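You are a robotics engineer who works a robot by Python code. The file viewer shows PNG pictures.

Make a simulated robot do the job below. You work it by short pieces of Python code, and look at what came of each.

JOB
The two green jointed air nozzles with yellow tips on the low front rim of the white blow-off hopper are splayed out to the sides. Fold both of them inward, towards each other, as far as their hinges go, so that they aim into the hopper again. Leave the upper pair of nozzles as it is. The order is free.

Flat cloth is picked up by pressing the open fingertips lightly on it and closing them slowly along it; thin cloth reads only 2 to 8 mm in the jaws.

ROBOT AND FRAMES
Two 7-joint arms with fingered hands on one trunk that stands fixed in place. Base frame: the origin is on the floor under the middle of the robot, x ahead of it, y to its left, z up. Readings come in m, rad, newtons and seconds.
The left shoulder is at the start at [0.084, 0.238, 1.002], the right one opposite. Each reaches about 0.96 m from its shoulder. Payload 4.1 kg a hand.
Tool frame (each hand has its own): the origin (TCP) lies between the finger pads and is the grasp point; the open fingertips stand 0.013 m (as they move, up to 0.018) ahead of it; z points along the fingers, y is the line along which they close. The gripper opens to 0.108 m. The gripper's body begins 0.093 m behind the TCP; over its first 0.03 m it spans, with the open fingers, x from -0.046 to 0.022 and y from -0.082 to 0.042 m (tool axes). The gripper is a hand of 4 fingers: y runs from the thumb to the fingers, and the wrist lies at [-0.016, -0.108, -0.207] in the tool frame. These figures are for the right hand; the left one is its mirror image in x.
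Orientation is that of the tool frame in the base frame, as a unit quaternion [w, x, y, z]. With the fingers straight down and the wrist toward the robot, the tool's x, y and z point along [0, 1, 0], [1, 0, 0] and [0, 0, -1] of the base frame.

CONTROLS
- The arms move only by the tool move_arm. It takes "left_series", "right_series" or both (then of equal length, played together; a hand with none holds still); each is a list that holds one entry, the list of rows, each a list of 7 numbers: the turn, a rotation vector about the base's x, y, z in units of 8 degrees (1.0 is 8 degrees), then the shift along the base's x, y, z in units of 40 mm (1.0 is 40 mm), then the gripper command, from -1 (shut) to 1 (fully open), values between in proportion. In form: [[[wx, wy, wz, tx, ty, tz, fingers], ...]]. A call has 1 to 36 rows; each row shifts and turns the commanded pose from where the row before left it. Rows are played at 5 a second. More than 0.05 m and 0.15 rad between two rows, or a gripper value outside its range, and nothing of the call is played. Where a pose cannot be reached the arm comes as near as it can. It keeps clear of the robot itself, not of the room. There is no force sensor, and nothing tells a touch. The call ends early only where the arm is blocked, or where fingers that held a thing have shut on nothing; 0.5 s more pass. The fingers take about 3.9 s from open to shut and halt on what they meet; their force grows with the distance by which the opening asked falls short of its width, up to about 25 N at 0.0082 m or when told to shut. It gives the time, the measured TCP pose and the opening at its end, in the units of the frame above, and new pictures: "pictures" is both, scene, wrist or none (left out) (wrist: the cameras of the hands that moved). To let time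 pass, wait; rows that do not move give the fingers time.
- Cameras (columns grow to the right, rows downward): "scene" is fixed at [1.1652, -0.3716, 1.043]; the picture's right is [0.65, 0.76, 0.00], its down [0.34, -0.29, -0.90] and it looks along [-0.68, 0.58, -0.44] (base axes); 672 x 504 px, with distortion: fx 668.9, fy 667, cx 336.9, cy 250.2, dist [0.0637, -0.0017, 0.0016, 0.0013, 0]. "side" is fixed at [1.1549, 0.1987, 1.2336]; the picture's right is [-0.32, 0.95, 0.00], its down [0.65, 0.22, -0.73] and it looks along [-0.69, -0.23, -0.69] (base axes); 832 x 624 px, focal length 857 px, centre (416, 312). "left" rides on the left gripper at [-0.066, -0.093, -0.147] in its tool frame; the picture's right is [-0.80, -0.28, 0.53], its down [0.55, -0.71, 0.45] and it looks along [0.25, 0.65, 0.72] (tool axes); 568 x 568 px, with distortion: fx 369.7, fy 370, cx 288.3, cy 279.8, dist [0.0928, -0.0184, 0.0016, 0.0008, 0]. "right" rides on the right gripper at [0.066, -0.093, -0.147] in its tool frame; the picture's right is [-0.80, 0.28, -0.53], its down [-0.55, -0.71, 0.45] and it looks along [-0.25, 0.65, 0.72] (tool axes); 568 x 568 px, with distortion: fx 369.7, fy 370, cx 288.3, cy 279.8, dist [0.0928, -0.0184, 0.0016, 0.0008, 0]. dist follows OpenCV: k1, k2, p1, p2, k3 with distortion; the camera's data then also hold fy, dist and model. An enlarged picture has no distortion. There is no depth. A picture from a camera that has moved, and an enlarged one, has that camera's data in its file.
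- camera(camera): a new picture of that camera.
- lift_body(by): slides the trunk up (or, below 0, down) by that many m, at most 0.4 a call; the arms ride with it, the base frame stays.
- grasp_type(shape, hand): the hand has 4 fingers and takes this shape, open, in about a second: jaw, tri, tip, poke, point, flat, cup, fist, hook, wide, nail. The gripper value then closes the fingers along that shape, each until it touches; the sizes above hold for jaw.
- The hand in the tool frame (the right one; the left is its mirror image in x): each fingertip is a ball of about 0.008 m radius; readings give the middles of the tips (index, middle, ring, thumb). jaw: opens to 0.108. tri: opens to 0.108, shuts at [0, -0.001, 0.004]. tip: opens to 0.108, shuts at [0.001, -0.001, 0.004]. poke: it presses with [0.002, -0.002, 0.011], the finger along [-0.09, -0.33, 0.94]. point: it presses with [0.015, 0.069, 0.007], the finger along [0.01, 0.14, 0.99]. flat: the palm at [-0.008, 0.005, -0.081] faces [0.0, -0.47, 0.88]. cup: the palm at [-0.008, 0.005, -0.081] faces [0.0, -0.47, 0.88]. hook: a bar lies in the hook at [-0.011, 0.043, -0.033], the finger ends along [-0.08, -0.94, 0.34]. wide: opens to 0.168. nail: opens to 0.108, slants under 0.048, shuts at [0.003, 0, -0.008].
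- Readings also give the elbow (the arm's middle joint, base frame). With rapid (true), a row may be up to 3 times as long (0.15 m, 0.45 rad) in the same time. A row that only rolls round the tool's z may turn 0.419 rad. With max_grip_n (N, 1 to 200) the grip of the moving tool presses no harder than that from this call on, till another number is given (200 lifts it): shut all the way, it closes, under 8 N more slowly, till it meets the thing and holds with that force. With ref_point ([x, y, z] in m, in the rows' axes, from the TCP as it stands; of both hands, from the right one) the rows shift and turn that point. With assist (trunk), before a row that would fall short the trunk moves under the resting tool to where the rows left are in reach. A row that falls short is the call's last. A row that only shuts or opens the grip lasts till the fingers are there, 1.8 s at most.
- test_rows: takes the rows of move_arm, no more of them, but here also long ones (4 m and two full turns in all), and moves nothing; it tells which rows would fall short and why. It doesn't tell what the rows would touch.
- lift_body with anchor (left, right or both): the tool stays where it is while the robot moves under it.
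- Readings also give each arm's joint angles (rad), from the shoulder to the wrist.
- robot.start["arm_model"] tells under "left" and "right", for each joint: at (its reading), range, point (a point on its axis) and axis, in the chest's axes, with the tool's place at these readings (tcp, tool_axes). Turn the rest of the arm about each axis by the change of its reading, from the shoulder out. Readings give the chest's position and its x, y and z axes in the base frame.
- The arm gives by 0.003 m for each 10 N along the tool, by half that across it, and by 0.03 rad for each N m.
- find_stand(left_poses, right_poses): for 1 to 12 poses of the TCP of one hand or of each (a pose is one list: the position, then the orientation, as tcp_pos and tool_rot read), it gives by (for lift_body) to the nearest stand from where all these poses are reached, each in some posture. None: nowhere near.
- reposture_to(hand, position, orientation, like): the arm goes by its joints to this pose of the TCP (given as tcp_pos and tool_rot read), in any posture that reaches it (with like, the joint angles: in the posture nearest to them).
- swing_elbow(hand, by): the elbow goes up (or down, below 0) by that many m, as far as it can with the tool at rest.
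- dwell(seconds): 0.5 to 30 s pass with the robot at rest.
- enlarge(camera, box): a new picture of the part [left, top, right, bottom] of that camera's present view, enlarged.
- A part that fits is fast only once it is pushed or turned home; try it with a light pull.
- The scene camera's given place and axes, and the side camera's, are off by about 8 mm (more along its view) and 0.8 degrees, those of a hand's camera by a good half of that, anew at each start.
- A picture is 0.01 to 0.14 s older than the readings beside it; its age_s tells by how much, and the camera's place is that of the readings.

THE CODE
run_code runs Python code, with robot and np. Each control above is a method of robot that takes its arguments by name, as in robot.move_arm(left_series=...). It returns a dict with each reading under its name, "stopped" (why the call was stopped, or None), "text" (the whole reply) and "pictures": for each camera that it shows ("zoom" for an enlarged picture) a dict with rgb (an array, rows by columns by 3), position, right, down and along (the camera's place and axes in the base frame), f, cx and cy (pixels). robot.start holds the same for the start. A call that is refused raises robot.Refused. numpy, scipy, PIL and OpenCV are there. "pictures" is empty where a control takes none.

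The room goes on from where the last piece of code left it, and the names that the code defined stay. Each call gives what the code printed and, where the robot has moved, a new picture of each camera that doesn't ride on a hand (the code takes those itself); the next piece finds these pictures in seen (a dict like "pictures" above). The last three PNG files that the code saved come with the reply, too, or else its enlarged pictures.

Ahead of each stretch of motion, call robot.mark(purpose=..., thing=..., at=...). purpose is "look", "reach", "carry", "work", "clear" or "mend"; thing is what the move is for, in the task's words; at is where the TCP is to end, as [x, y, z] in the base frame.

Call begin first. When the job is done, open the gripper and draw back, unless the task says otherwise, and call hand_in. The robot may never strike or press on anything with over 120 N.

Request:
begin()

```text
The code runs in /workdir/runs/start0.
time_s: 0.0
left_tcp_pos: [0.6275, 0.283, 0.8363]
left_tool_rot: [-0.002, 0.707, 0.707, 0.0]
left_gripper_width: 0.1078
left_shape: jaw
left_fingertips: [[-0.0079, 0.0609, 0.0037], [0.0093, 0.0619, 0.0037], [0.0281, 0.0624, 0.0003], [0.0068, -0.061, 0.002]]
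left_joint angles: [0.677, 0.531, -0.129, 2.129, 0.52, -2.014, 0.567]
left_elbow: [0.3419, 0.3982, 0.7669]
right_tcp_pos: [0.6349, -0.2254, 0.8154]
right_tool_rot: [0.0, 0.707, 0.707, 0.0]
right_gripper_width: 0.1077
right_shape: jaw
right_fingertips: [[0.0097, 0.0609, 0.0039], [-0.0104, 0.0623, 0.0038], [-0.0275, 0.0616, -0.0004], [-0.0071, -0.0607, 0.0019]]
right_joint angles: [0.695, 0.414, -0.229, 2.098, 0.386, -2.009, 0.597]
right_elbow: [0.3527, -0.3551, 0.7518]
trunk travel left (down, up): [-0.504, 0.436]
chest position: [0.0052, -0.0001, 0.9985]
chest axes: [[1.0, -0.0002, -0.0042], [0.0002, 1.0, -0.0002], [0.0042, 0.0002, 1.0]]
at 0 s; pictures: scene, side
```

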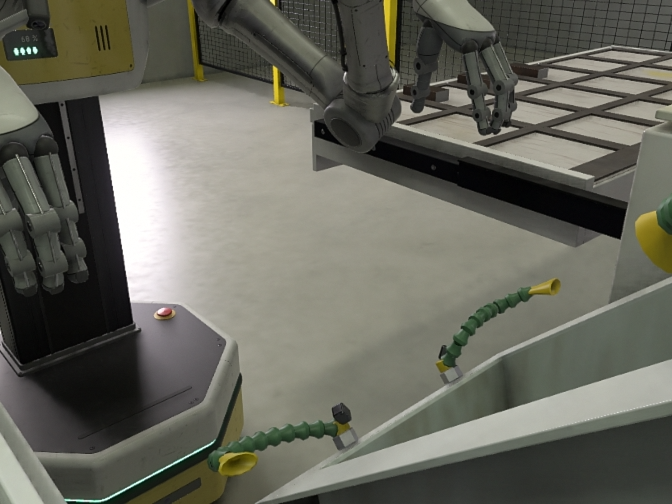

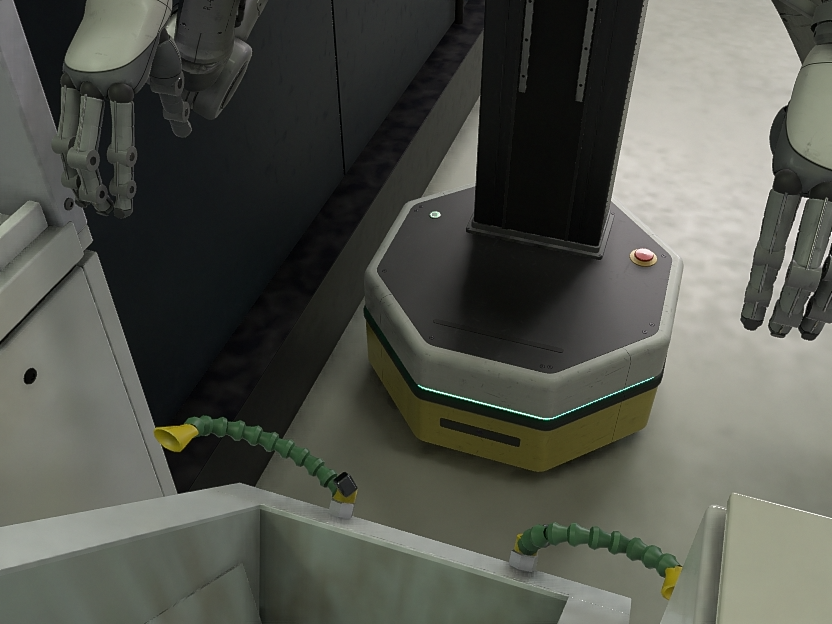

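```python
from PIL import Image
import json
def save(p,name):
    Image.fromarray(p['rgb']).save(name)
print(robot.start.keys())
print(robot.start['arm_model'])
L0=robot.camera(camera='left')['pictures']; print(L0.keys())
R0=robot.camera(camera='right')['pictures']
L0=L0['left'];R0=R0['right']
save(L0,'L0.png');save(R0,'R0.png')
for p in (L0,R0): print({k:v for k,v in p.items() if k!='rgb'})
S0=robot.start['pictures']['scene'];D0=robot.start['pictures']['side']
for p in (S0,D0): print({k:v for k,v in p.items() if k!='rgb'})
```

```text
dict_keys(['stopped', 'text', 'time_s', 'left_tcp_pos', 'left_tool_rot', 'left_gripper_width', 'left_shape', 'left_fingertips', 'left_joint angles', 'left_elbow', 'right_tcp_pos', 'right_tool_rot', 'right_gripper_width', 'right_shape', 'right_fingertips', 'right_joint angles', 'right_elbow', 'trunk travel left (down, up)', 'chest position', 'chest axes', 'pictures', 'arm_model'])
{'left': {'at': [0.67754, 0.53075, -0.12915, 2.12913, 0.51958, -2.01376, 0.56793], 'range': [[-1.15192, 2.96706], [-0.40143, 2.56563], [-2.56563, 2.56563], [0.03491, 2.51327], [-2.86234, 2.86234], [-2.00713, 2.00713], [-3.00197, 3.00197]], 'point': [[0.0658, 0.1654, 0.0006], [0.0795, 0.2376, 0.0053], [0.1499, 0.2885, -0.0699], [0.3391, 0.3978, -0.2283], [0.405, 0.3533, -0.1519], [0.5102, 0.2991, 0.0497], [0.5436, 0.2991, 0.006]], 'axis': [[0.0012, -0.9553, -0.2957], [0.7766, -0.1854, 0.6021], [-0.613, -0.4428, 0.6543], [0.0441, -0.8461, -0.5313], [-0.3443, 0.4863, -0.8031], [-0.4274, -0.8428, -0.3271], [-0.6077, -0.0001, 0.7942]], 'slides': [False, False, False, False, False, False, False], 'tcp': [0.6199, 0.2829, -0.1565], 'tool_axes': [[0.0002, 1.0, 0.0003], [1.0, -0.0002, 0.0073], [0.0073, 0.0003, -1.0]]}, 'right': {'at': [0.69429, 0.41399, -0.22899, 2.09858,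 0.38554, -2.0087, 0.5962], 'range': [[-1.15192, 2.96706], [-0.40143, 2.56563], [-2.56563, 2.56563], [0.03491, 2.51327], [-2.86234, 2.86234], [-2.00713, 2.00713], [-3.00197, 3.00197]], 'point': [[0.0658, -0.1659, 0.0005], [0.0797, -0.238, 0.0054], [0.1531, -0.2764, -0.0742], [0.3483, -0.3536, -0.2439], [0.4135, -0.3027, -0.1709], [0.5183, -0.2426, 0.0292], [0.5517, -0.2425, -0.0145]], 'axis': [[-0.0012, -0.9554, 0.2953], [-0.766, -0.1889, -0.6145], [0.6385, -0.3342, -0.6932], [0.1014, -0.8564, 0.5062], [0.3374, 0.5083, 0.7923], [0.4459, -0.8276, 0.341], [0.6077, 0.0001, -0.7942]], 'slides': [False, False, False, False, False, False, False], 'tcp': [0.628, -0.2263, -0.177], 'tool_axes': [[0.0, 1.0, 0.0002], [1.0, 0.0, 0.0074], [0.0074, 0.0002, -1.0]]}}
dict_keys(['left'])
{'position': array([0.5343, 0.2179, 0.9825]), 'right': array([-0.2831, -0.7976, -0.5326]), 'down': array([-0.7056,  0.5493, -0.4475]), 'along': array([ 0.6496,  0.2492, -0.7183]), 'f': 369.7, 'cx': 288.3, 'cy': 279.8, 'fy': 370.0, 'dist': array([ 0.0928, -0.0184,  0.0016,  0.0008,  0.    ]), 'model': 'radial', 'age_s': 0.042}
{'position': array([ 0.5425, -0.1596,  0.9612]), 'right': array([ 0.2837, -0.7973,  0.5328]), 'down': array([-0.706 , -0.5497, -0.4466]), 'along': array([ 0.6489, -0.2495, -0.7188]), 'f': 369.7, 'cx': 288.3, 'cy': 279.8, 'fy': 370.0, 'dist': array([ 0.0928, -0.0184,  0.0016,  0.0008,  0.    ]), 'model': 'radial', 'age_s': 0.047}
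{'position': array([ 1.1652, -0.3716,  1.043 ]), 'right': array([0.6494, 0.7604, 0.    ]), 'down': array([ 0.3353, -0.2863, -0.8976]), 'along': array([-0.6825,  0.5829, -0.4409]), 'f': 668.9, 'cx': 336.9, 'cy': 250.2, 'fy': 667.0, 'dist': array([ 0.0637, -0.0017,  0.0016,  0.0013,  0.    ]), 'model': 'radial', 'age_s': 0.09}
{'position': array([1.1549, 0.1987, 1.2336]), 'right': array([-0.3233,  0.9463,  0.    ]), 'down': array([ 0.6516,  0.2227, -0.7251]), 'along': array([-0.6862, -0.2345, -0.6886]), 'f': 857.2, 'cx': 416.0, 'cy': 312.0, 'age_s': 0.084}
at 0 s; pictures: L0.png, R0.png
```

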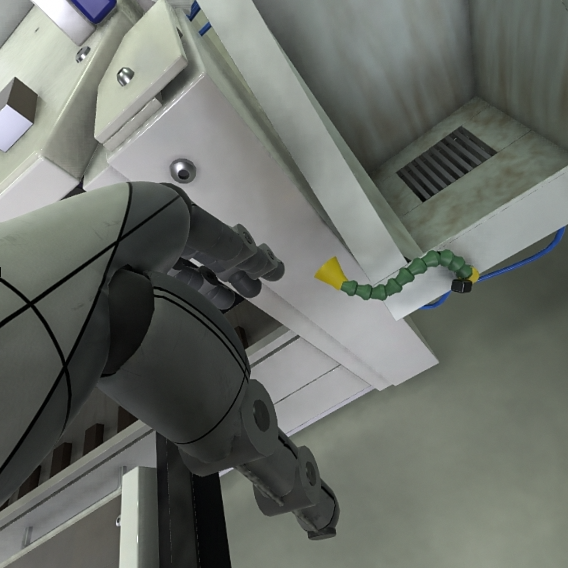

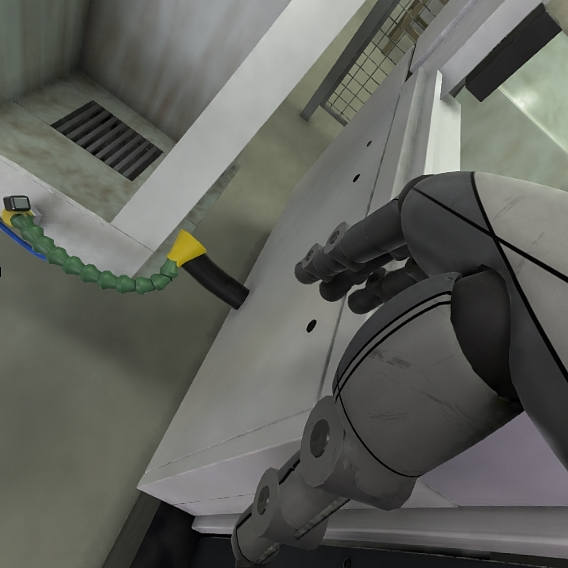

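```python
Z={}
def zoom(cam,box,name):
    p=robot.enlarge(camera=cam,box=box)['pictures']['zoom']
    Z[name]=p; save(p,name+'.png'); print(name,p['rgb'].shape,{k:v for k,v in p.items() if k!='rgb'}); return p
zoom('scene',[195,365,375,500],'sR')
zoom('side',[140,380,380,560],'dR')
zoom('right',[0,140,220,360],'hR')
```

```text
sR (506, 672, 3) {'position': array([ 1.1652, -0.3716,  1.043 ]), 'right': array([0.6494, 0.7604, 0.    ]), 'down': array([ 0.3353, -0.2863, -0.8976]), 'along': array([-0.6825,  0.5829, -0.4409]), 'f': 2507.8, 'cx': 529.5, 'cy': -426.5, 'age_s': 0.09}
dR (624, 832, 3) {'position': array([1.1549, 0.1987, 1.2336]), 'right': array([-0.3233,  0.9463,  0.    ]), 'down': array([ 0.6516,  0.2227, -0.7251]), 'along': array([-0.6862, -0.2345, -0.6886]), 'f': 2971.7, 'cx': 956.8, 'cy': -235.7, 'age_s': 0.084}
hR (568, 568, 3) {'position': array([ 0.5425, -0.1596,  0.9612]), 'right': array([ 0.2837, -0.7973,  0.5328]), 'down': array([-0.706 , -0.5497, -0.4466]), 'along': array([ 0.6489, -0.2495, -0.7188]), 'f': 966.1, 'cx': 721.3, 'cy': 360.2, 'age_s': 0.047}
at 0 s; pictures: sR.png, dR.png, hR.png
```

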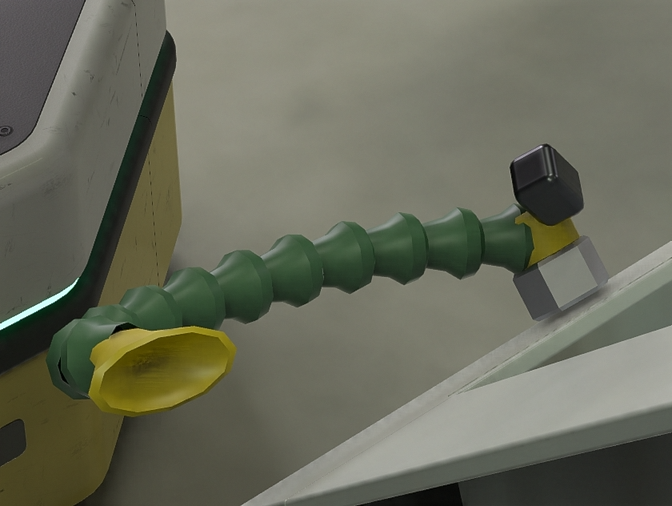

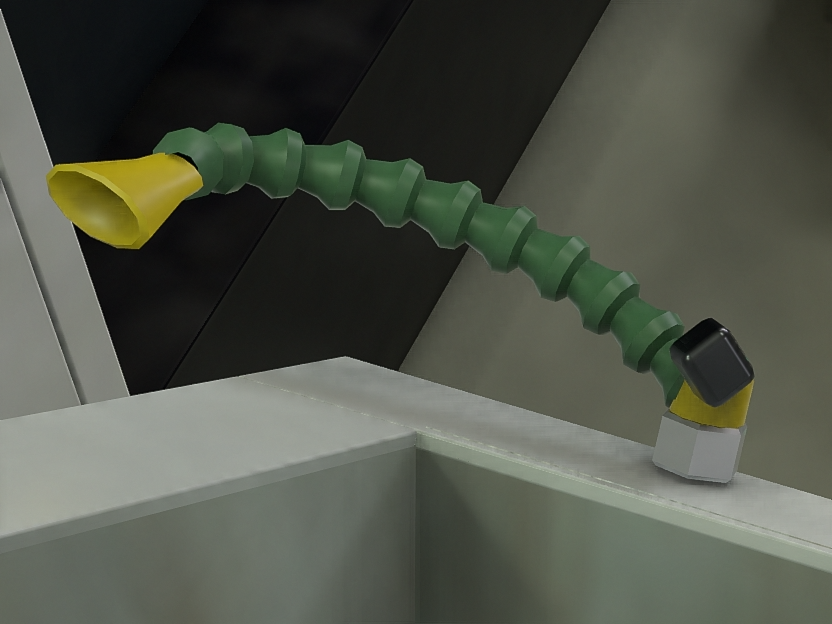

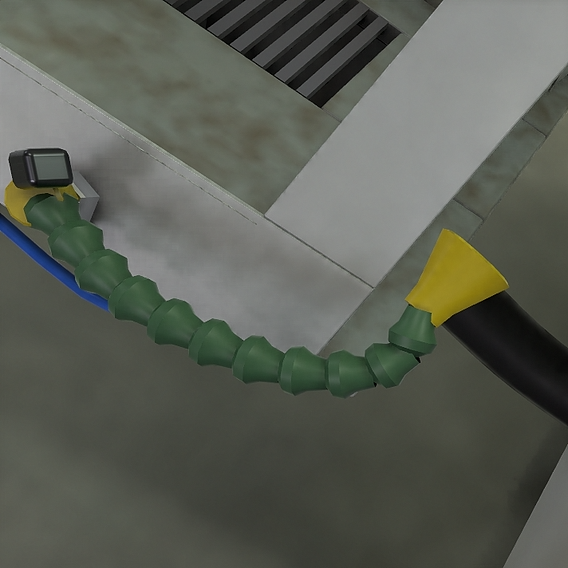

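```python
zoom('scene',[410,265,580,395],'sL')
zoom('side',[490,470,700,624],'dL')
zoom('left',[300,180,500,380],'hL')
```

```text
sL (506, 672, 3) {'position': array([ 1.1652, -0.3716,  1.043 ]), 'right': array([0.6494, 0.7604, 0.    ]), 'down': array([ 0.3353, -0.2863, -0.8976]), 'along': array([-0.6825,  0.5829, -0.4409]), 'f': 2603.8, 'cx': -274.2, 'cy': -56.9, 'age_s': 0.09}
dL (624, 832, 3) {'position': array([1.1549, 0.1987, 1.2336]), 'right': array([-0.3233,  0.9463,  0.    ]), 'down': array([ 0.6516,  0.2227, -0.7251]), 'along': array([-0.6862, -0.2345, -0.6886]), 'f': 3396.2, 'cx': -293.2, 'cy': -612.1, 'age_s': 0.084}
hL (568, 568, 3) {'position': array([0.5343, 0.2179, 0.9825]), 'right': array([-0.2831, -0.7976, -0.5326]), 'down': array([-0.7056,  0.5493, -0.4475]), 'along': array([ 0.6496,  0.2492, -0.7183]), 'f': 1057.7, 'cx': -27.1, 'cy': 283.7, 'age_s': 0.042}
at 0 s; pictures: sL.png, dL.png, hL.png
```

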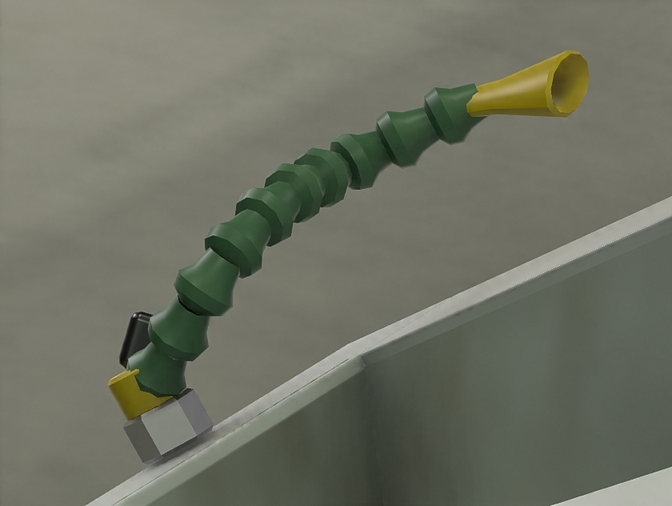

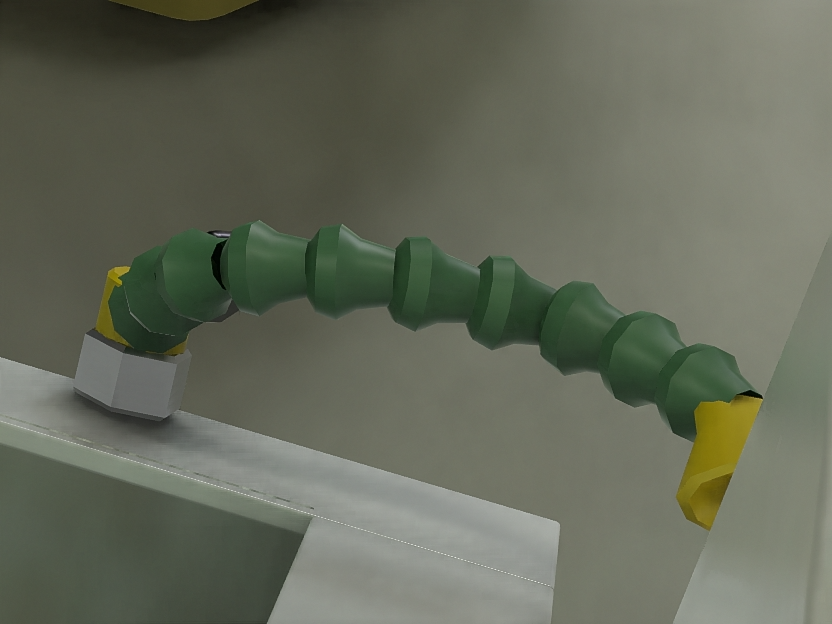

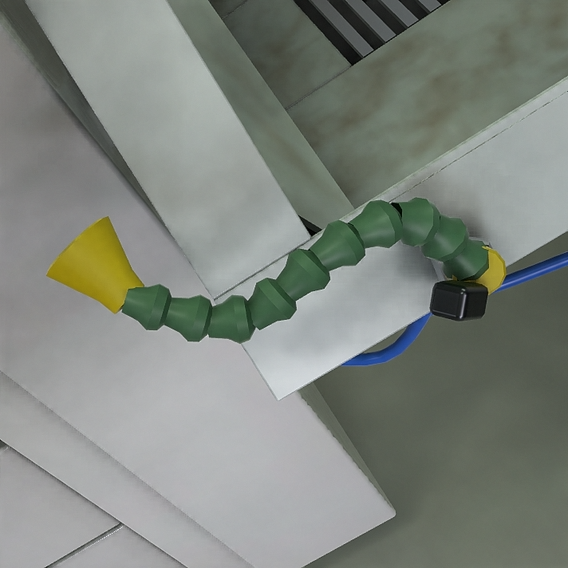

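```python
import cv2
from scipy.spatial.transform import Rotation as Rot
np.set_printoptions(precision=4,suppress=True,linewidth=150)
def ray(p,u,v):
    if 'dist' in p:
        K=np.array([[p['f'],0,p['cx']],[0,p['fy'],p['cy']],[0,0,1]])
        x,y=cv2.undistortPoints(np.array([[[u,v]]],float),K,np.array(p['dist']))[0,0]
    else:
        x=(u-p['cx'])/p['f'];y=(v-p['cy'])/p['f']
    d=np.array(p['along'])+x*np.array(p['right'])+y*np.array(p['down'])
    return np.array(p['position']),d/np.linalg.norm(d)
def proj(p,X):
    X=np.atleast_2d(X)-np.array(p['position'])
    c=np.stack([X@p['right'],X@p['down'],X@p['along']],1)
    if 'dist' in p:
        K=np.array([[p['f'],0,p['cx']],[0,p['fy'],p['cy']],[0,0,1]])
        return cv2.projectPoints(c,np.zeros(3),np.zeros(3),K,np.array(p['dist']))[0][:,0]
    return np.stack([p['f']*c[:,0]/c[:,2]+p['cx'],p['f']*c[:,1]/c[:,2]+p['cy']],1)
def tri(obs):
    A=np.zeros((3,3));b=np.zeros(3);rs=[]
    for p,u,v in obs:
        if isinstance(p,str):p=Z[p]
        o,d=ray(p,u,v);M=np.eye(3)-np.outer(d,d);A+=M;b+=M@o;rs.append((o,M))
    X=np.linalg.solve(A,b)
    return X,np.array([np.linalg.norm(M@(X-o)) for o,M in rs])
P={
'Rknob':[('sR',547,184),('dR',712,362),('hR',41,168)],
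'Rhex':[('sR',561,278),('dR',700,447)],
'Rmouth':[('sR',164,371),('dR',93,207),('hR',477,258)],
'Rneck':[('dR',188,172),('hR',423,312)],
'Rb1':[('sR',467,242),('dR',652,340),('hR',72,240)],
'Rb2':[('sR',408,247),('dR',610,301),('hR',100,268)],
'Rb3':[('sR',352,256),('dR',563,267),('hR',131,295)],
'Rb4':[('sR',298,270),('dR',512,238),('hR',168,320)],
'Rb5':[('sR',247,286),('dR',458,213),('hR',208,341)],
'Rb6':[('sR',196,301),('dR',402,192),('hR',252,358)],
'Rb7':[('sR',150,320),('dR',342,175),('hR',296,370)],
'Rb8':[('dR',283,162),('hR',340,374)],
'Rb9':[('dR',226,158),('hR',385,365)],
'Lknob':[('sL',143,342),('hL',458,301)],
'Lhex':[('sL',168,427),('dL',132,375)],
'Lmouth':[('sL',570,84),('hL',78,246)],
'Lneck':[('sL',474,100),('dL',727,405),('hL',130,298)],
'Lb1':[('sL',178,335),('dL',160,290),('hL',447,240)],
'Lb2':[('sL',204,290),('dL',192,275),('hL',420,222)],
'Lb3':[('sL',233,250),('dL',248,268),('hL',385,223)],
'Lb4':[('sL',264,215),('dL',330,270),('hL',345,243)],
'Lb5':[('sL',293,192),('dL',415,283),('hL',309,270)],
'Lb6':[('sL',322,176),('dL',495,302),('hL',275,300)],
'Lb7':[('sL',354,160),('dL',577,328),('hL',237,319)],
'Lb8':[('sL',398,138),('dL',640,358),('hL',197,318)],
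'Lb9':[('sL',445,115),('dL',700,390),('hL',155,307)],
'innerR':[('sR',447,396),('dR',416,432),('hR',265,215)],
'outerR':[('dR',346,356),('hR',318,355)],
'innerL':[('sL',362,356),('dL',312,517),('hL',311,238)],
'outerL':[('dL',559,522),('hL',279,400)],
'midL':[('dL',553,587),('hL',216,299)],
'midR':[('dR',243,378),('hR',375,288)],
}
X={}
for k,o in P.items():
    X[k],e=tri(o);print(k,X[k],e)
```

```text
Rknob [ 0.7536 -0.009   0.5928] [0.0068 0.0047 0.0051]
Rhex [ 0.7541 -0.0108  0.5553] [0.0022 0.0022]
Rmouth [ 0.7933 -0.1566  0.6445] [0.0055 0.0054 0.0042]
Rneck [ 0.7661 -0.1467  0.6349] [0.0043 0.0043]
Rb1 [ 0.7434 -0.0304  0.5779] [0.0065 0.0047 0.0048]
Rb2 [ 0.7374 -0.0455  0.5808] [0.0068 0.005  0.005 ]
Rb3 [ 0.7329 -0.061   0.5835] [0.0068 0.005  0.005 ]
Rb4 [ 0.7305 -0.0771  0.5861] [0.0067 0.0052 0.0049]
Rb5 [ 0.7299 -0.0932  0.5894] [0.0064 0.0053 0.0046]
Rb6 [ 0.7309 -0.1094  0.5938] [0.006  0.0054 0.0044]
Rb7 [ 0.7338 -0.1251  0.5986] [0.0057 0.0052 0.0042]
Rb8 [ 0.7387 -0.1361  0.6106] [0.0023 0.0023]
Rb9 [ 0.7477 -0.1475  0.6184] [0.0029 0.0029]
Lknob [0.7423 0.1683 0.5761] [0.0064 0.0064]
Lhex [0.7511 0.1604 0.5531] [0.0024 0.0024]
Lmouth [0.8074 0.2786 0.6571] [0.0054 0.0054]
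Lneck [0.7781 0.2724 0.6455] [0.0076 0.0046 0.0064]
Lb1 [0.7569 0.1615 0.5943] [0.0063 0.005  0.0055]
Lb2 [0.7606 0.1674 0.6097] [0.0063 0.0049 0.0053]
Lb3 [0.7618 0.1784 0.62  ] [0.0066 0.0048 0.0055]
Lb4 [0.7602 0.1945 0.6252] [0.0068 0.0047 0.0057]
Lb5 [0.758  0.2112 0.6259] [0.007  0.0048 0.0057]
Lb6 [0.7561 0.2277 0.6242] [0.0068 0.0047 0.0056]
Lb7 [0.757  0.2437 0.6247] [0.0075 0.005  0.0061]
Lb8 [0.7635 0.2561 0.6307] [0.0073 0.0047 0.0059]
Lb9 [0.7723 0.2671 0.6393] [0.0076 0.0048 0.0061]
innerR [ 0.7938 -0.0756  0.587 ] [0.007  0.0054 0.0054]
outerR [ 0.7641 -0.1169  0.5652] [0.0072 0.0072]
innerL [0.7949 0.2023 0.589 ] [0.0069 0.0052 0.0057]
outerL [0.7581 0.2542 0.5617] [0.0003 0.0003]
midL [0.7943 0.2519 0.599 ] [0.0005 0.0005]
midR [ 0.7932 -0.1235  0.5918] [0.004 0.004]
at 0 s; pictures: none, as the robot has not moved
```

```python
zoom('scene',[300,385,400,460],'sRb')
zoom('side',[290,455,400,537],'dRb')
zoom('right',[0,175,70,245],'hRb')
zoom('scene',[405,325,505,400],'sLb')
zoom('side',[480,505,590,587],'dLb')
zoom('left',[425,240,495,310],'hLb')
def cat(names,out):
    ims=[Z[n]['rgb'] for n in names];h=max(i.shape[0] for i in ims)
    Image.fromarray(np.concatenate([np.pad(i,((0,h-i.shape[0]),(0,0),(0,0))) for i in ims],1)).save(out)
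for n in ['sRb','dRb','hRb']: save(Z[n],n+'.png')
```

```text
sRb (506, 672, 3) {'position': array([ 1.1652, -0.3716,  1.043 ]), 'right': array([0.6494, 0.7604, 0.    ]), 'down': array([ 0.3353, -0.2863, -0.8976]), 'along': array([-0.6825,  0.5829, -0.4409]), 'f': 4513.2, 'cx': 248.1, 'cy': -905.9, 'age_s': 0.09}
dRb (624, 832, 3) {'position': array([1.1549, 0.1987, 1.2336]), 'right': array([-0.3233,  0.9463,  0.    ]), 'down': array([ 0.6516,  0.2227, -0.7251]), 'along': array([-0.6862, -0.2345, -0.6886]), 'f': 6483.6, 'cx': 953.0, 'cy': -1079.7, 'age_s': 0.084}
hRb (568, 568, 3) {'position': array([ 0.5425, -0.1596,  0.9612]), 'right': array([ 0.2837, -0.7973,  0.5328]), 'down': array([-0.706 , -0.5497, -0.4466]), 'along': array([ 0.6489, -0.2495, -0.7188]), 'f': 3084.1, 'cx': 2302.9, 'cy': 848.0, 'age_s': 0.047}
sLb (506, 672, 3) {'position': array([ 1.1652, -0.3716,  1.043 ]), 'right': array([0.6494, 0.7604, 0.    ]), 'down': array([ 0.3353, -0.2863, -0.8976]), 'along': array([-0.6825,  0.5829, -0.4409]), 'f': 4514.2, 'cx': -456.3, 'cy': -503.0, 'age_s': 0.09}
dLb (624, 832, 3) {'position': array([1.1549, 0.1987, 1.2336]), 'right': array([-0.3233,  0.9463,  0.    ]), 'down': array([ 0.6516,  0.2227, -0.7251]), 'along': array([-0.6862, -0.2345, -0.6886]), 'f': 6483.6, 'cx': -484.1, 'cy': -1457.9, 'age_s': 0.084}
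hLb (568, 568, 3) {'position': array([0.5343, 0.2179, 0.9825]), 'right': array([-0.2831, -0.7976, -0.5326]), 'down': array([-0.7056,  0.5493, -0.4475]), 'along': array([ 0.6496,  0.2492, -0.7183]), 'f': 3042.5, 'cx': -1099.1, 'cy': 323.5, 'age_s': 0.042}
at 0 s; pictures: sRb.png, dRb.png, hRb.png
```

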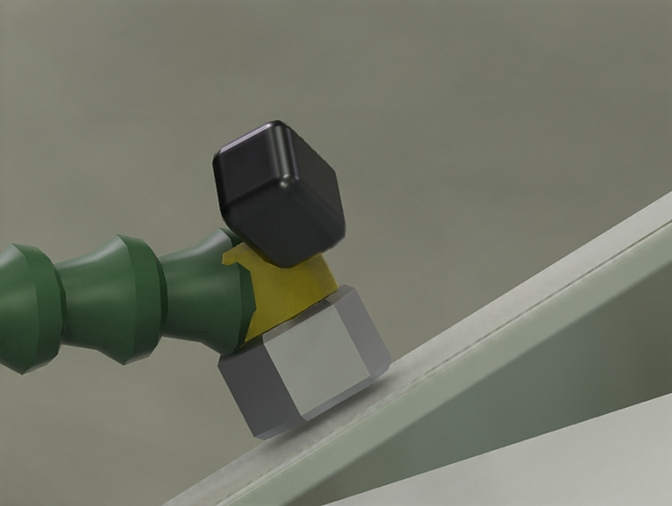

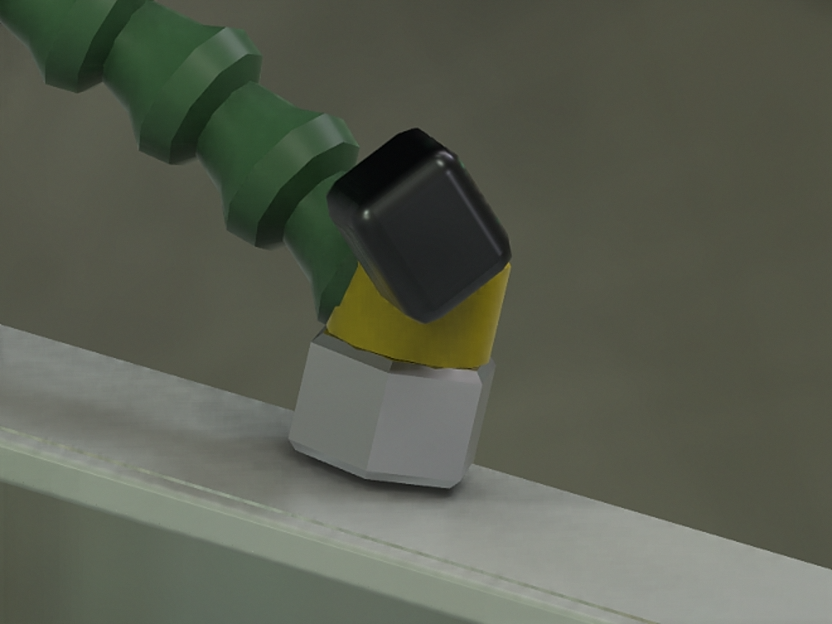

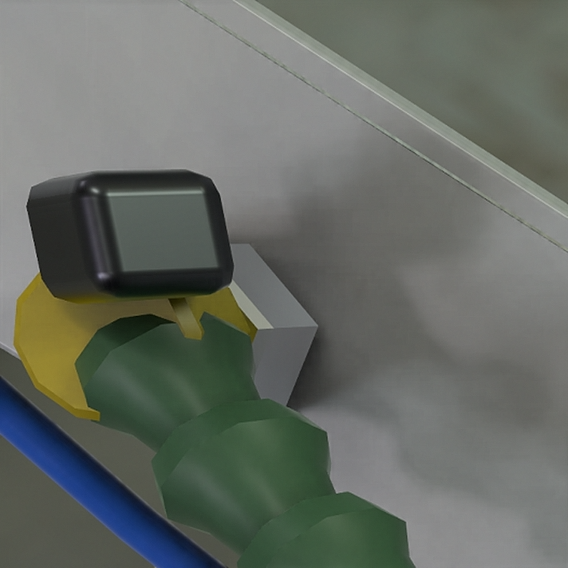

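View /workdir/runs/start0/sLb.png

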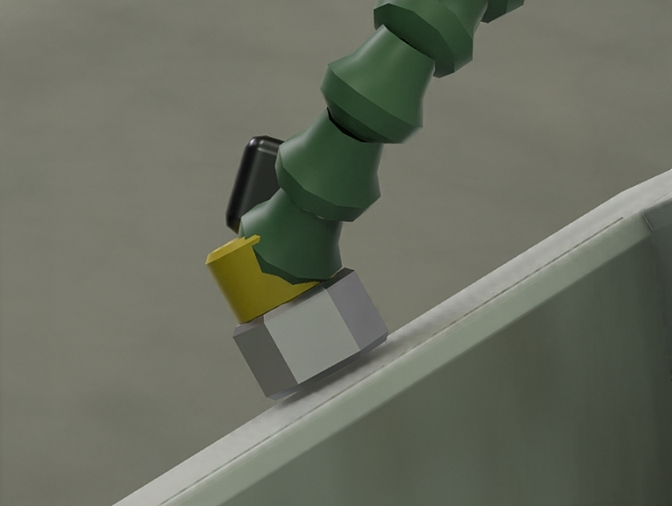

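View /workdir/runs/start0/dLb.png

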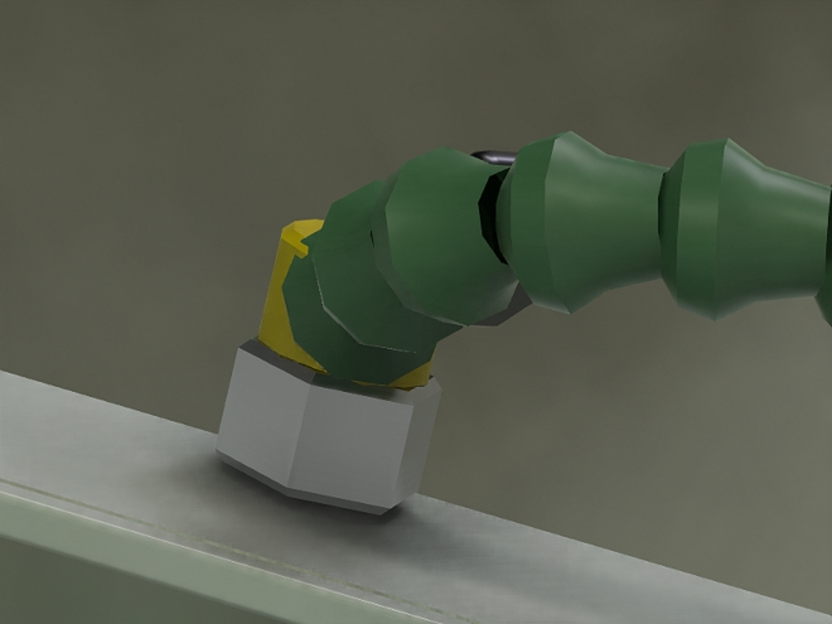

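View /workdir/runs/start0/hLb.png

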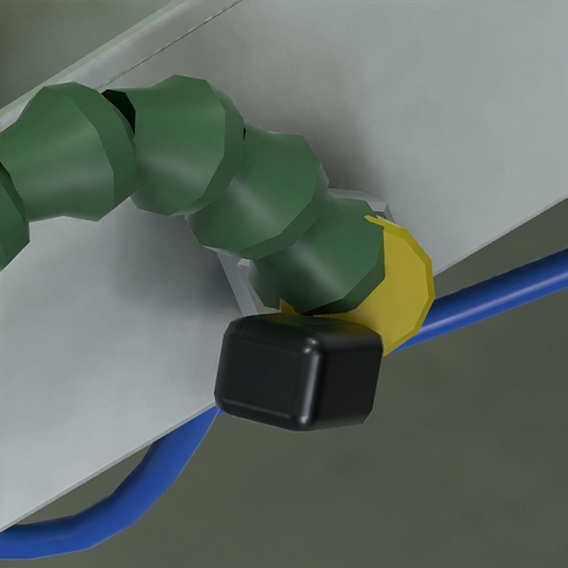

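```python
from PIL import ImageDraw
st=robot.start
def Rq(q): return Rot.from_quat([q[1],q[2],q[3],q[0]]).as_matrix()
def qR(R):
    q=Rot.from_matrix(R).as_quat();return [q[3],q[0],q[1],q[2]]
def tips(s,h): return np.array(s[h+'_tcp_pos'])+np.array(s[h+'_fingertips'])@Rq(s[h+'_tool_rot']).T
def overlay(p,pts,name,r=0.008,col='red'):
    im=Image.fromarray(p['rgb']);d=ImageDraw.Draw(im)
    for Xp in pts:
        u,v=proj(p,Xp)[0];dz=(Xp-p['position'])@p['along'];rr=p['f']*r/dz
        if dz>0:d.ellipse([u-rr,v-rr,u+rr,v+rr],outline=col)
    im.save(name)
T=np.vstack([tips(st,'left'),tips(st,'right')]);print(T)
zoom('scene',[400,60,530,157],'sTL');zoom('scene',[0,230,110,312],'sTR');zoom('side',[50,100,210,220],'dTR');zoom('side',[722,270,832,352],'dTL')
for n in ['sTL','sTR','dTR','dTL']:
    overlay(Z[n],T,n+'.png');print(n,proj(Z[n],T))
# axis
lines={'sRb':[(262,337,304,420),(333,302,372,379),(219,360,255,436),(355,288,391,361)],'sLb':[(264,318,298,384),(326,288,360,349),(234,335,267,397),(355,272,388,333)],'dRb':[(389,372,367,470),(313,342,290,438),(482,385,461,480)],'dLb':[(311,383,289,486),(239,348,217,449),(413,405,392,506)]}
Ns=[]
for k,ls in lines.items():
    for l in ls:
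        n_=np.cross(ray(Z[k],*l[:2])[1],ray(Z[k],*l[2:])[1]);Ns.append(n_/np.linalg.norm(n_))
print(np.linalg.svd(np.array(Ns))[1:])
```

```text
[[ 0.6884  0.2751  0.8324]
 [ 0.6894  0.2923  0.8325]
 [ 0.6899  0.3111  0.8359]
 [ 0.5665  0.2898  0.8345]
 [ 0.6958 -0.2157  0.8115]
 [ 0.6972 -0.2358  0.8116]
 [ 0.6965 -0.2529  0.8158]
 [ 0.5742 -0.2325  0.8135]]
sTL (506, 672, 3) {'position': array([ 1.1652, -0.3716,  1.043 ]), 'right': array([0.6494, 0.7604, 0.    ]), 'down': array([ 0.3353, -0.2863, -0.8976]), 'along': array([-0.6825,  0.5829, -0.4409]), 'f': 3484.4, 'cx': -326.9, 'cy': 989.4, 'age_s': 0.09}
sTR (506, 672, 3) {'position': array([ 1.1652, -0.3716,  1.043 ]), 'right': array([0.6494, 0.7604, 0.    ]), 'down': array([ 0.3353, -0.2863, -0.8976]), 'along': array([-0.6825,  0.5829, -0.4409]), 'f': 4142.1, 'cx': 2062.9, 'cy': 125.4, 'age_s': 0.09}
dTR (624, 832, 3) {'position': array([1.1549, 0.1987, 1.2336]), 'right': array([-0.3233,  0.9463,  0.    ]), 'down': array([ 0.6516,  0.2227, -0.7251]), 'along': array([-0.6862, -0.2345, -0.6886]), 'f': 4457.5, 'cx': 1903.2, 'cy': 1102.4, 'age_s': 0.084}
dTL (624, 832, 3) {'position': array([1.1549, 0.1987, 1.2336]), 'right': array([-0.3233,  0.9463,  0.    ]), 'down': array([ 0.6516,  0.2227, -0.7251]), 'along': array([-0.6862, -0.2345, -0.6886]), 'f': 6483.6, 'cx': -2314.5, 'cy': 319.6, 'age_s': 0.084}
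sTL [[  471.0604   305.8847]
 [  521.2681   293.7529]
 [  574.4052   265.9443]
 [  121.9149   191.3277]
 [-1591.406   1028.5703]
 [-1723.5838  1072.2633]
 [-1851.8038  1080.5306]
 [-1981.1075   799.0787]]
sTR [[3011.4799 -687.1326]
 [3071.1646 -701.5544]
 [3134.3316 -734.612 ]
 [2596.4313 -823.313 ]
 [ 559.7114  171.9639]
 [ 402.5844  223.9043]
 [ 250.1621  233.732 ]
 [  96.4516 -100.8455]]
dTR [[3622.5877 1132.7951]
 [3760.7745 1167.6124]
 [3922.756  1184.2772]
 [3778.1294  602.3924]
 [ 357.5634  560.9843]
 [ 242.7694  540.865 ]
 [ 146.0844  496.1209]
 [ 658.3793  142.9638]]
dTL [[  186.4135   363.8109]
 [  387.4114   414.4539]
 [  623.0195   438.6934]
 [  412.6547  -407.6797]
 [-4562.6862  -467.9094]
 [-4729.6582  -497.1736]
 [-4870.2902  -562.2556]
 [-4125.1381 -1075.9358]]
(array([3.4597, 1.4243, 0.0415]), array([[ 0.2013,  0.9576,  0.2059],
       [ 0.6913, -0.2878,  0.6628],
       [ 0.694 ,  0.0089, -0.72  ]]))
at 0 s; pictures: sTR.png, dTR.png, dTL.png
```

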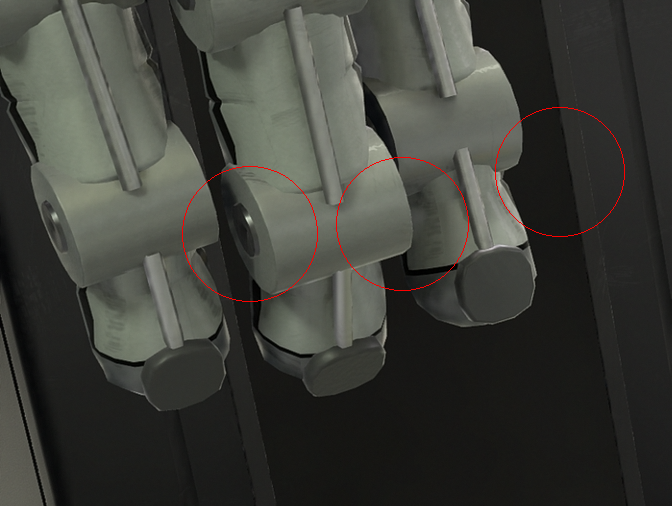

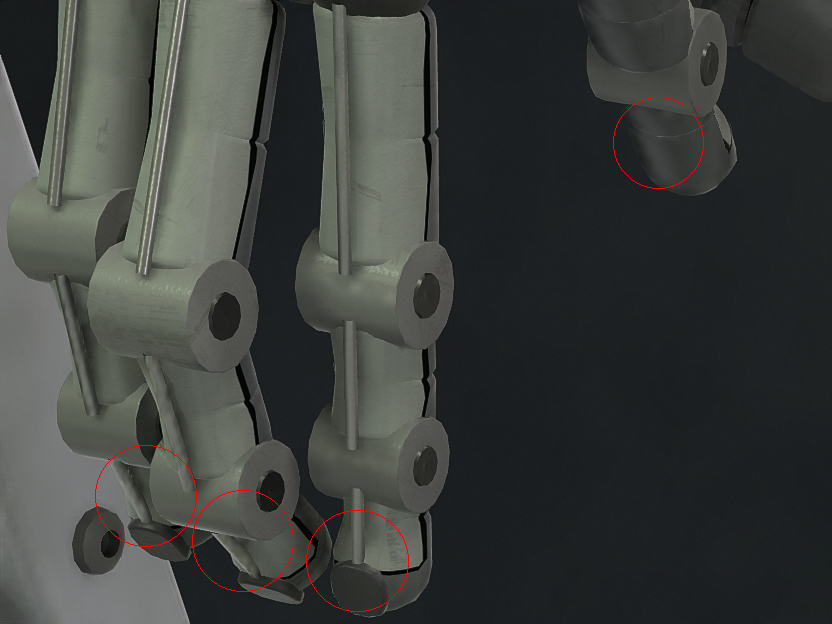

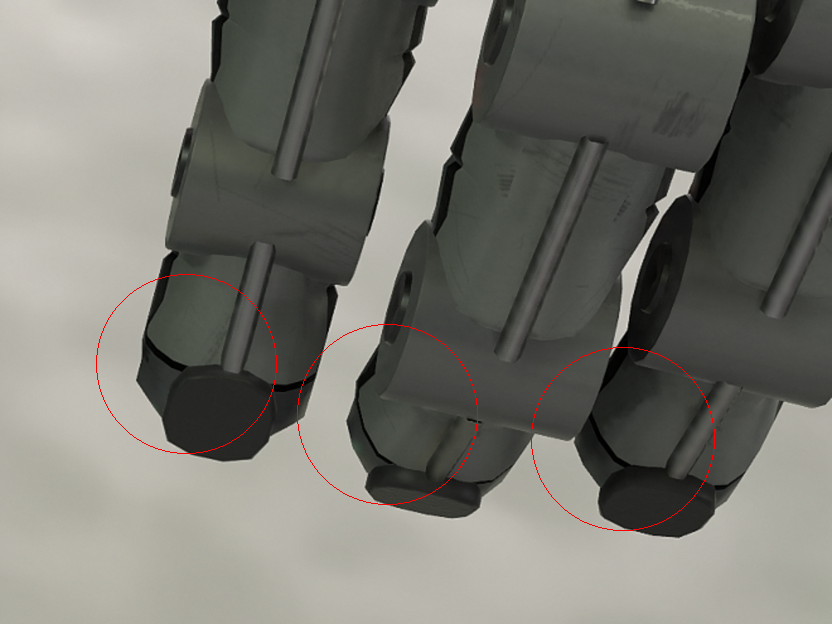

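View /workdir/runs/start0/sTL.png

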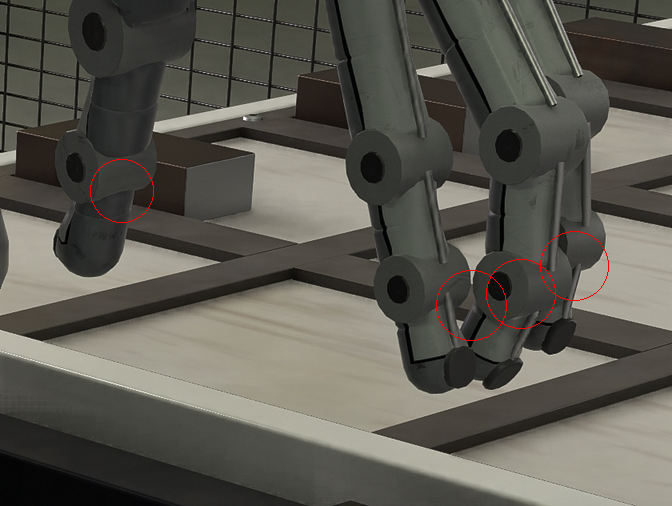

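```python
overlay(L0,T[:4],'L0o.png');overlay(R0,T[4:],'R0o.png')
print(proj(L0,T[:4]),proj(R0,T[4:]))
a=Image.open('L0o.png').crop((160,200,360,568)).resize((500,920),Image.LANCZOS);b=Image.open('R0o.png').crop((210,200,410,568)).resize((500,920),Image.LANCZOS)
c=Image.new('RGB',(1000,920));c.paste(a,(0,0));c.paste(b,(500,0));c.save('LR.png')
import os;os.remove('L0o.png');os.remove('R0o.png')
```

```text
[[272.8005 262.9255]
 [250.2725 277.5062]
 [223.226  291.1411]
 [320.863  498.1617]] [[302.4514 262.1651]
 [328.9798 278.9587]
 [354.4624 292.0449]
 [257.9462 500.2217]]
at 0 s; pictures: LR.png
```

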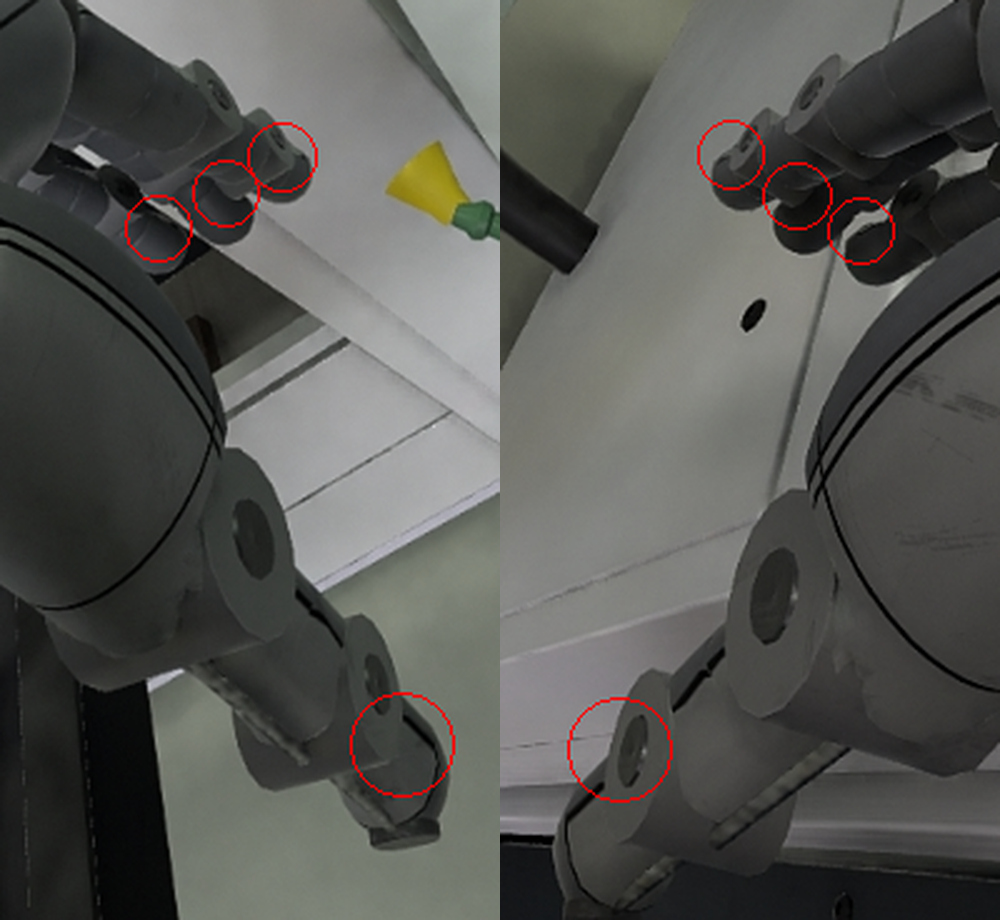

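```python
from scipy.optimize import least_squares
Z['L0']=L0;Z['R0']=R0;Z['S0']=S0;Z['D0']=D0
def camof(n):
    if n in('L0',) or n.startswith('hL'):return 'left'
    if n in('R0',) or n.startswith('hR'):return 'right'
    return 'scene' if n[0] in 'sS' else 'side'
CI={'scene':0,'side':1,'left':2,'right':3}
def corr(p,c):  # correction in the camera's own axes
    A=np.stack([p['right'],p['down'],p['along']],1);U,_,Vt=np.linalg.svd(A);A=U@Vt
    q=dict(p);B=A@Rot.from_rotvec(c[:3]).as_matrix();q['position']=np.array(p['position'])+A@c[3:]
    q['right'],q['down'],q['along']=B.T;return q
lf=lambda u,v:(160+u/2.5,200+v/2.5);rf=lambda u,v:(210+(u-500)/2.5,200+v/2.5)
known=[('sTL',435,358,T[0]),('sTL',485,347,T[1]),('sTL',89,244,T[3]),('sTR',469,262,T[4]),('sTR',317,320,T[5]),('sTR',158,335,T[6]),('dTR',383,566,T[4]),('dTR',281,545,T[5]),('dTR',692,150,T[7]),('dTL',227,370,T[0]),('dTL',437,418,T[1]),('dTL',665,442,T[2]),
('L0',*lf(279,171),T[0]),('L0',*lf(221,212),T[1]),('L0',*lf(155,245),T[2]),('L0',*lf(395,780),T[3]),('R0',*rf(744,178),T[4]),('R0',*rf(806,221),T[5]),('R0',*rf(877,253),T[6]),('R0',*rf(615,850),T[7])]
P2=dict(P)
for k in ['outerR','Lknob','Rneck','Lneck','midR']:P2.pop(k)
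P2.update({'Rh1':[('sRb',333,302),('dRb',389,372)],'Rh2':[('sRb',372,379),('dRb',367,470)]})
P2.pop('Rh1');P2.pop('Rh2')
keys=list(P2)
def res(x):
    C=x[:24].reshape(4,6);pts=x[24:].reshape(-1,3);r=[]
    cp={n:corr(Z[n],C[CI[camof(n)]]) for n in Z}
    def e(n,u,v,Xp,s):
        p=cp[n];return (proj(p,Xp)[0]-[u,v])/p['f']*((Xp-p['position'])@p['along'])/s
    for n,u,v,Xp in known:r+=list(e(n,u,v,Xp,0.0012))
    for k,Xp in zip(keys,pts):
        for n,u,v in P2[k]:r+=list(e(n,u,v,Xp,0.0008))
    for i in range(4):
        s=1 if i<2 else .6
        r+=list(C[i,:3]/(0.010*s))+list(C[i,3:]/(0.007*s))
    return np.array(r)
sol=least_squares(res,np.r_[np.zeros(24),np.concatenate([X[k] for k in keys])],loss='soft_l1')
C=sol.x[:24].reshape(4,6);print(C,np.abs(sol.fun).max(),np.sqrt((sol.fun**2).mean()))
def cc(p,cam):return corr(p,C[CI[cam]])
ZC={n:cc(Z[n],camof(n)) for n in Z}
def tric(obs):return tri([(ZC[n],u,v) for n,u,v in obs])
for k,o in P.items():
    X[k],e=tric(o);print(k,X[k],e)
Ns=[]
for k,ls in lines.items():
    for l in ls:
        n_=np.cross(ray(ZC[k],*l[:2])[1],ray(ZC[k],*l[2:])[1]);Ns.append(n_/np.linalg.norm(n_))
print(np.linalg.svd(np.array(Ns))[1:])
```

```text
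[[ 0.0111  0.0012  0.0047  0.0073 -0.0048  0.0054]
 [ 0.0008 -0.0051  0.0002 -0.0008  0.0002 -0.0009]
 [ 0.0019  0.0019 -0.0049  0.0005 -0.0041 -0.0004]
 [ 0.0057 -0.0078  0.0002  0.     -0.0047  0.0109]] 2.595790402691866 0.46077866707035187
Rknob [ 0.7581 -0.008   0.605 ] [0.0003 0.0005 0.0006]
Rhex [ 0.7659 -0.0093  0.5783] [0.0006 0.0006]
Rmouth [ 0.7965 -0.152   0.6549] [0.0005 0.0003 0.0004]
Rneck [ 0.7704 -0.1458  0.6403] [0.0017 0.0017]
Rb1 [ 0.7481 -0.0289  0.5909] [0.0007 0.0006 0.0004]
Rb2 [ 0.7422 -0.0437  0.5939] [0.0003 0.0003 0.0001]
Rb3 [ 0.7379 -0.0589  0.5966] [0.0003 0.0003 0.0003]
Rb4 [ 0.7355 -0.0746  0.5993] [0.0003 0.0003 0.0002]
Rb5 [ 0.7349 -0.0903  0.6026] [0.0004 0.0004 0.0002]
Rb6 [ 0.7358 -0.1061  0.6069] [0.0001 0.0002 0.0003]
Rb7 [ 0.7387 -0.1214  0.6115] [0.0003 0.0002 0.0002]
Rb8 [ 0.7437 -0.1354  0.617 ] [0.0001 0.0001]
Rb9 [ 0.7525 -0.1465  0.6244] [0.0003 0.0003]
Lknob [0.7426 0.1689 0.5917] [0.0013 0.0013]
Lhex [0.763  0.1568 0.5764] [0.0004 0.0004]
Lmouth [0.8078 0.277  0.6689] [0.0004 0.0004]
Lneck [0.7813 0.2695 0.656 ] [0.0006 0.0007 0.0008]
Lb1 [0.7603 0.1603 0.6066] [0.0004 0.0007 0.0005]
Lb2 [0.764  0.1661 0.6216] [0.0003 0.0003 0.0003]
Lb3 [0.7652 0.177  0.6316] [0.0002 0.0003 0.0002]
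Lb4 [0.7636 0.1928 0.6366] [0.0001 0.0003 0.0003]
Lb5 [0.7615 0.2092 0.6373] [0.0001 0.     0.0001]
Lb6 [0.7595 0.2254 0.6356] [0.0003 0.0003 0.0002]
Lb7 [0.7604 0.2411 0.636 ] [0.0005 0.0003 0.0003]
Lb8 [0.7668 0.2534 0.6418] [0.0002 0.0001 0.0001]
Lb9 [0.7756 0.2643 0.65  ] [0.0005 0.0003 0.0004]
innerR [ 0.7973 -0.0728  0.5989] [0.0013 0.001  0.0007]
outerR [ 0.7688 -0.1163  0.572 ] [0.0046 0.0046]
innerL [0.7977 0.2004 0.601 ] [0.0003 0.0004 0.0002]
outerL [0.7608 0.2496 0.5645] [0.0003 0.0003]
midL [0.7969 0.2475 0.6018] [0.0006 0.0006]
midR [ 0.7973 -0.1228  0.5976] [0.0013 0.0013]
(array([3.4526, 1.4415, 0.0423]), array([[ 0.2048,  0.9572,  0.2045],
       [ 0.6954, -0.2893,  0.6579],
       [ 0.6889,  0.0074, -0.7249]]))
at 0 s; pictures: none, as the robot has not moved
```

```python
zoom('left',[60,0,460,400],'hLw');zoom('right',[100,0,500,400],'hRw');zoom('scene',[472,100,672,400],'sW')
for n in ['hLw','hRw','sW']:
    ZC[n]=cc(Z[n],camof(n));Image.fromarray(Z[n]['rgb']).resize((Z[n]['rgb'].shape[1]*2,Z[n]['rgb'].shape[0]*2),Image.LANCZOS).save(n+'.png')
```

```text
hLw (568, 568, 3) {'position': array([0.5343, 0.2179, 0.9825]), 'right': array([-0.2831, -0.7976, -0.5326]), 'down': array([-0.7056,  0.5493, -0.4475]), 'along': array([ 0.6496,  0.2492, -0.7183]), 'f': 539.8, 'cx': 322.7, 'cy': 393.4, 'age_s': 0.042}
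hRw (568, 568, 3) {'position': array([ 0.5425, -0.1596,  0.9612]), 'right': array([ 0.2837, -0.7973,  0.5328]), 'down': array([-0.706 , -0.5497, -0.4466]), 'along': array([ 0.6489, -0.2495, -0.7188]), 'f': 539.5, 'cx': 268.3, 'cy': 393.3, 'age_s': 0.047}
sW (506, 672, 3) {'position': array([ 1.1652, -0.3716,  1.043 ]), 'right': array([0.6494, 0.7604, 0.    ]), 'down': array([ 0.3353, -0.2863, -0.8976]), 'along': array([-0.6825,  0.5829, -0.4409]), 'f': 1131.0, 'cx': 102.9, 'cy': 253.3, 'age_s': 0.09}
at 0 s; pictures: hLw.png, hRw.png, sW.png
```

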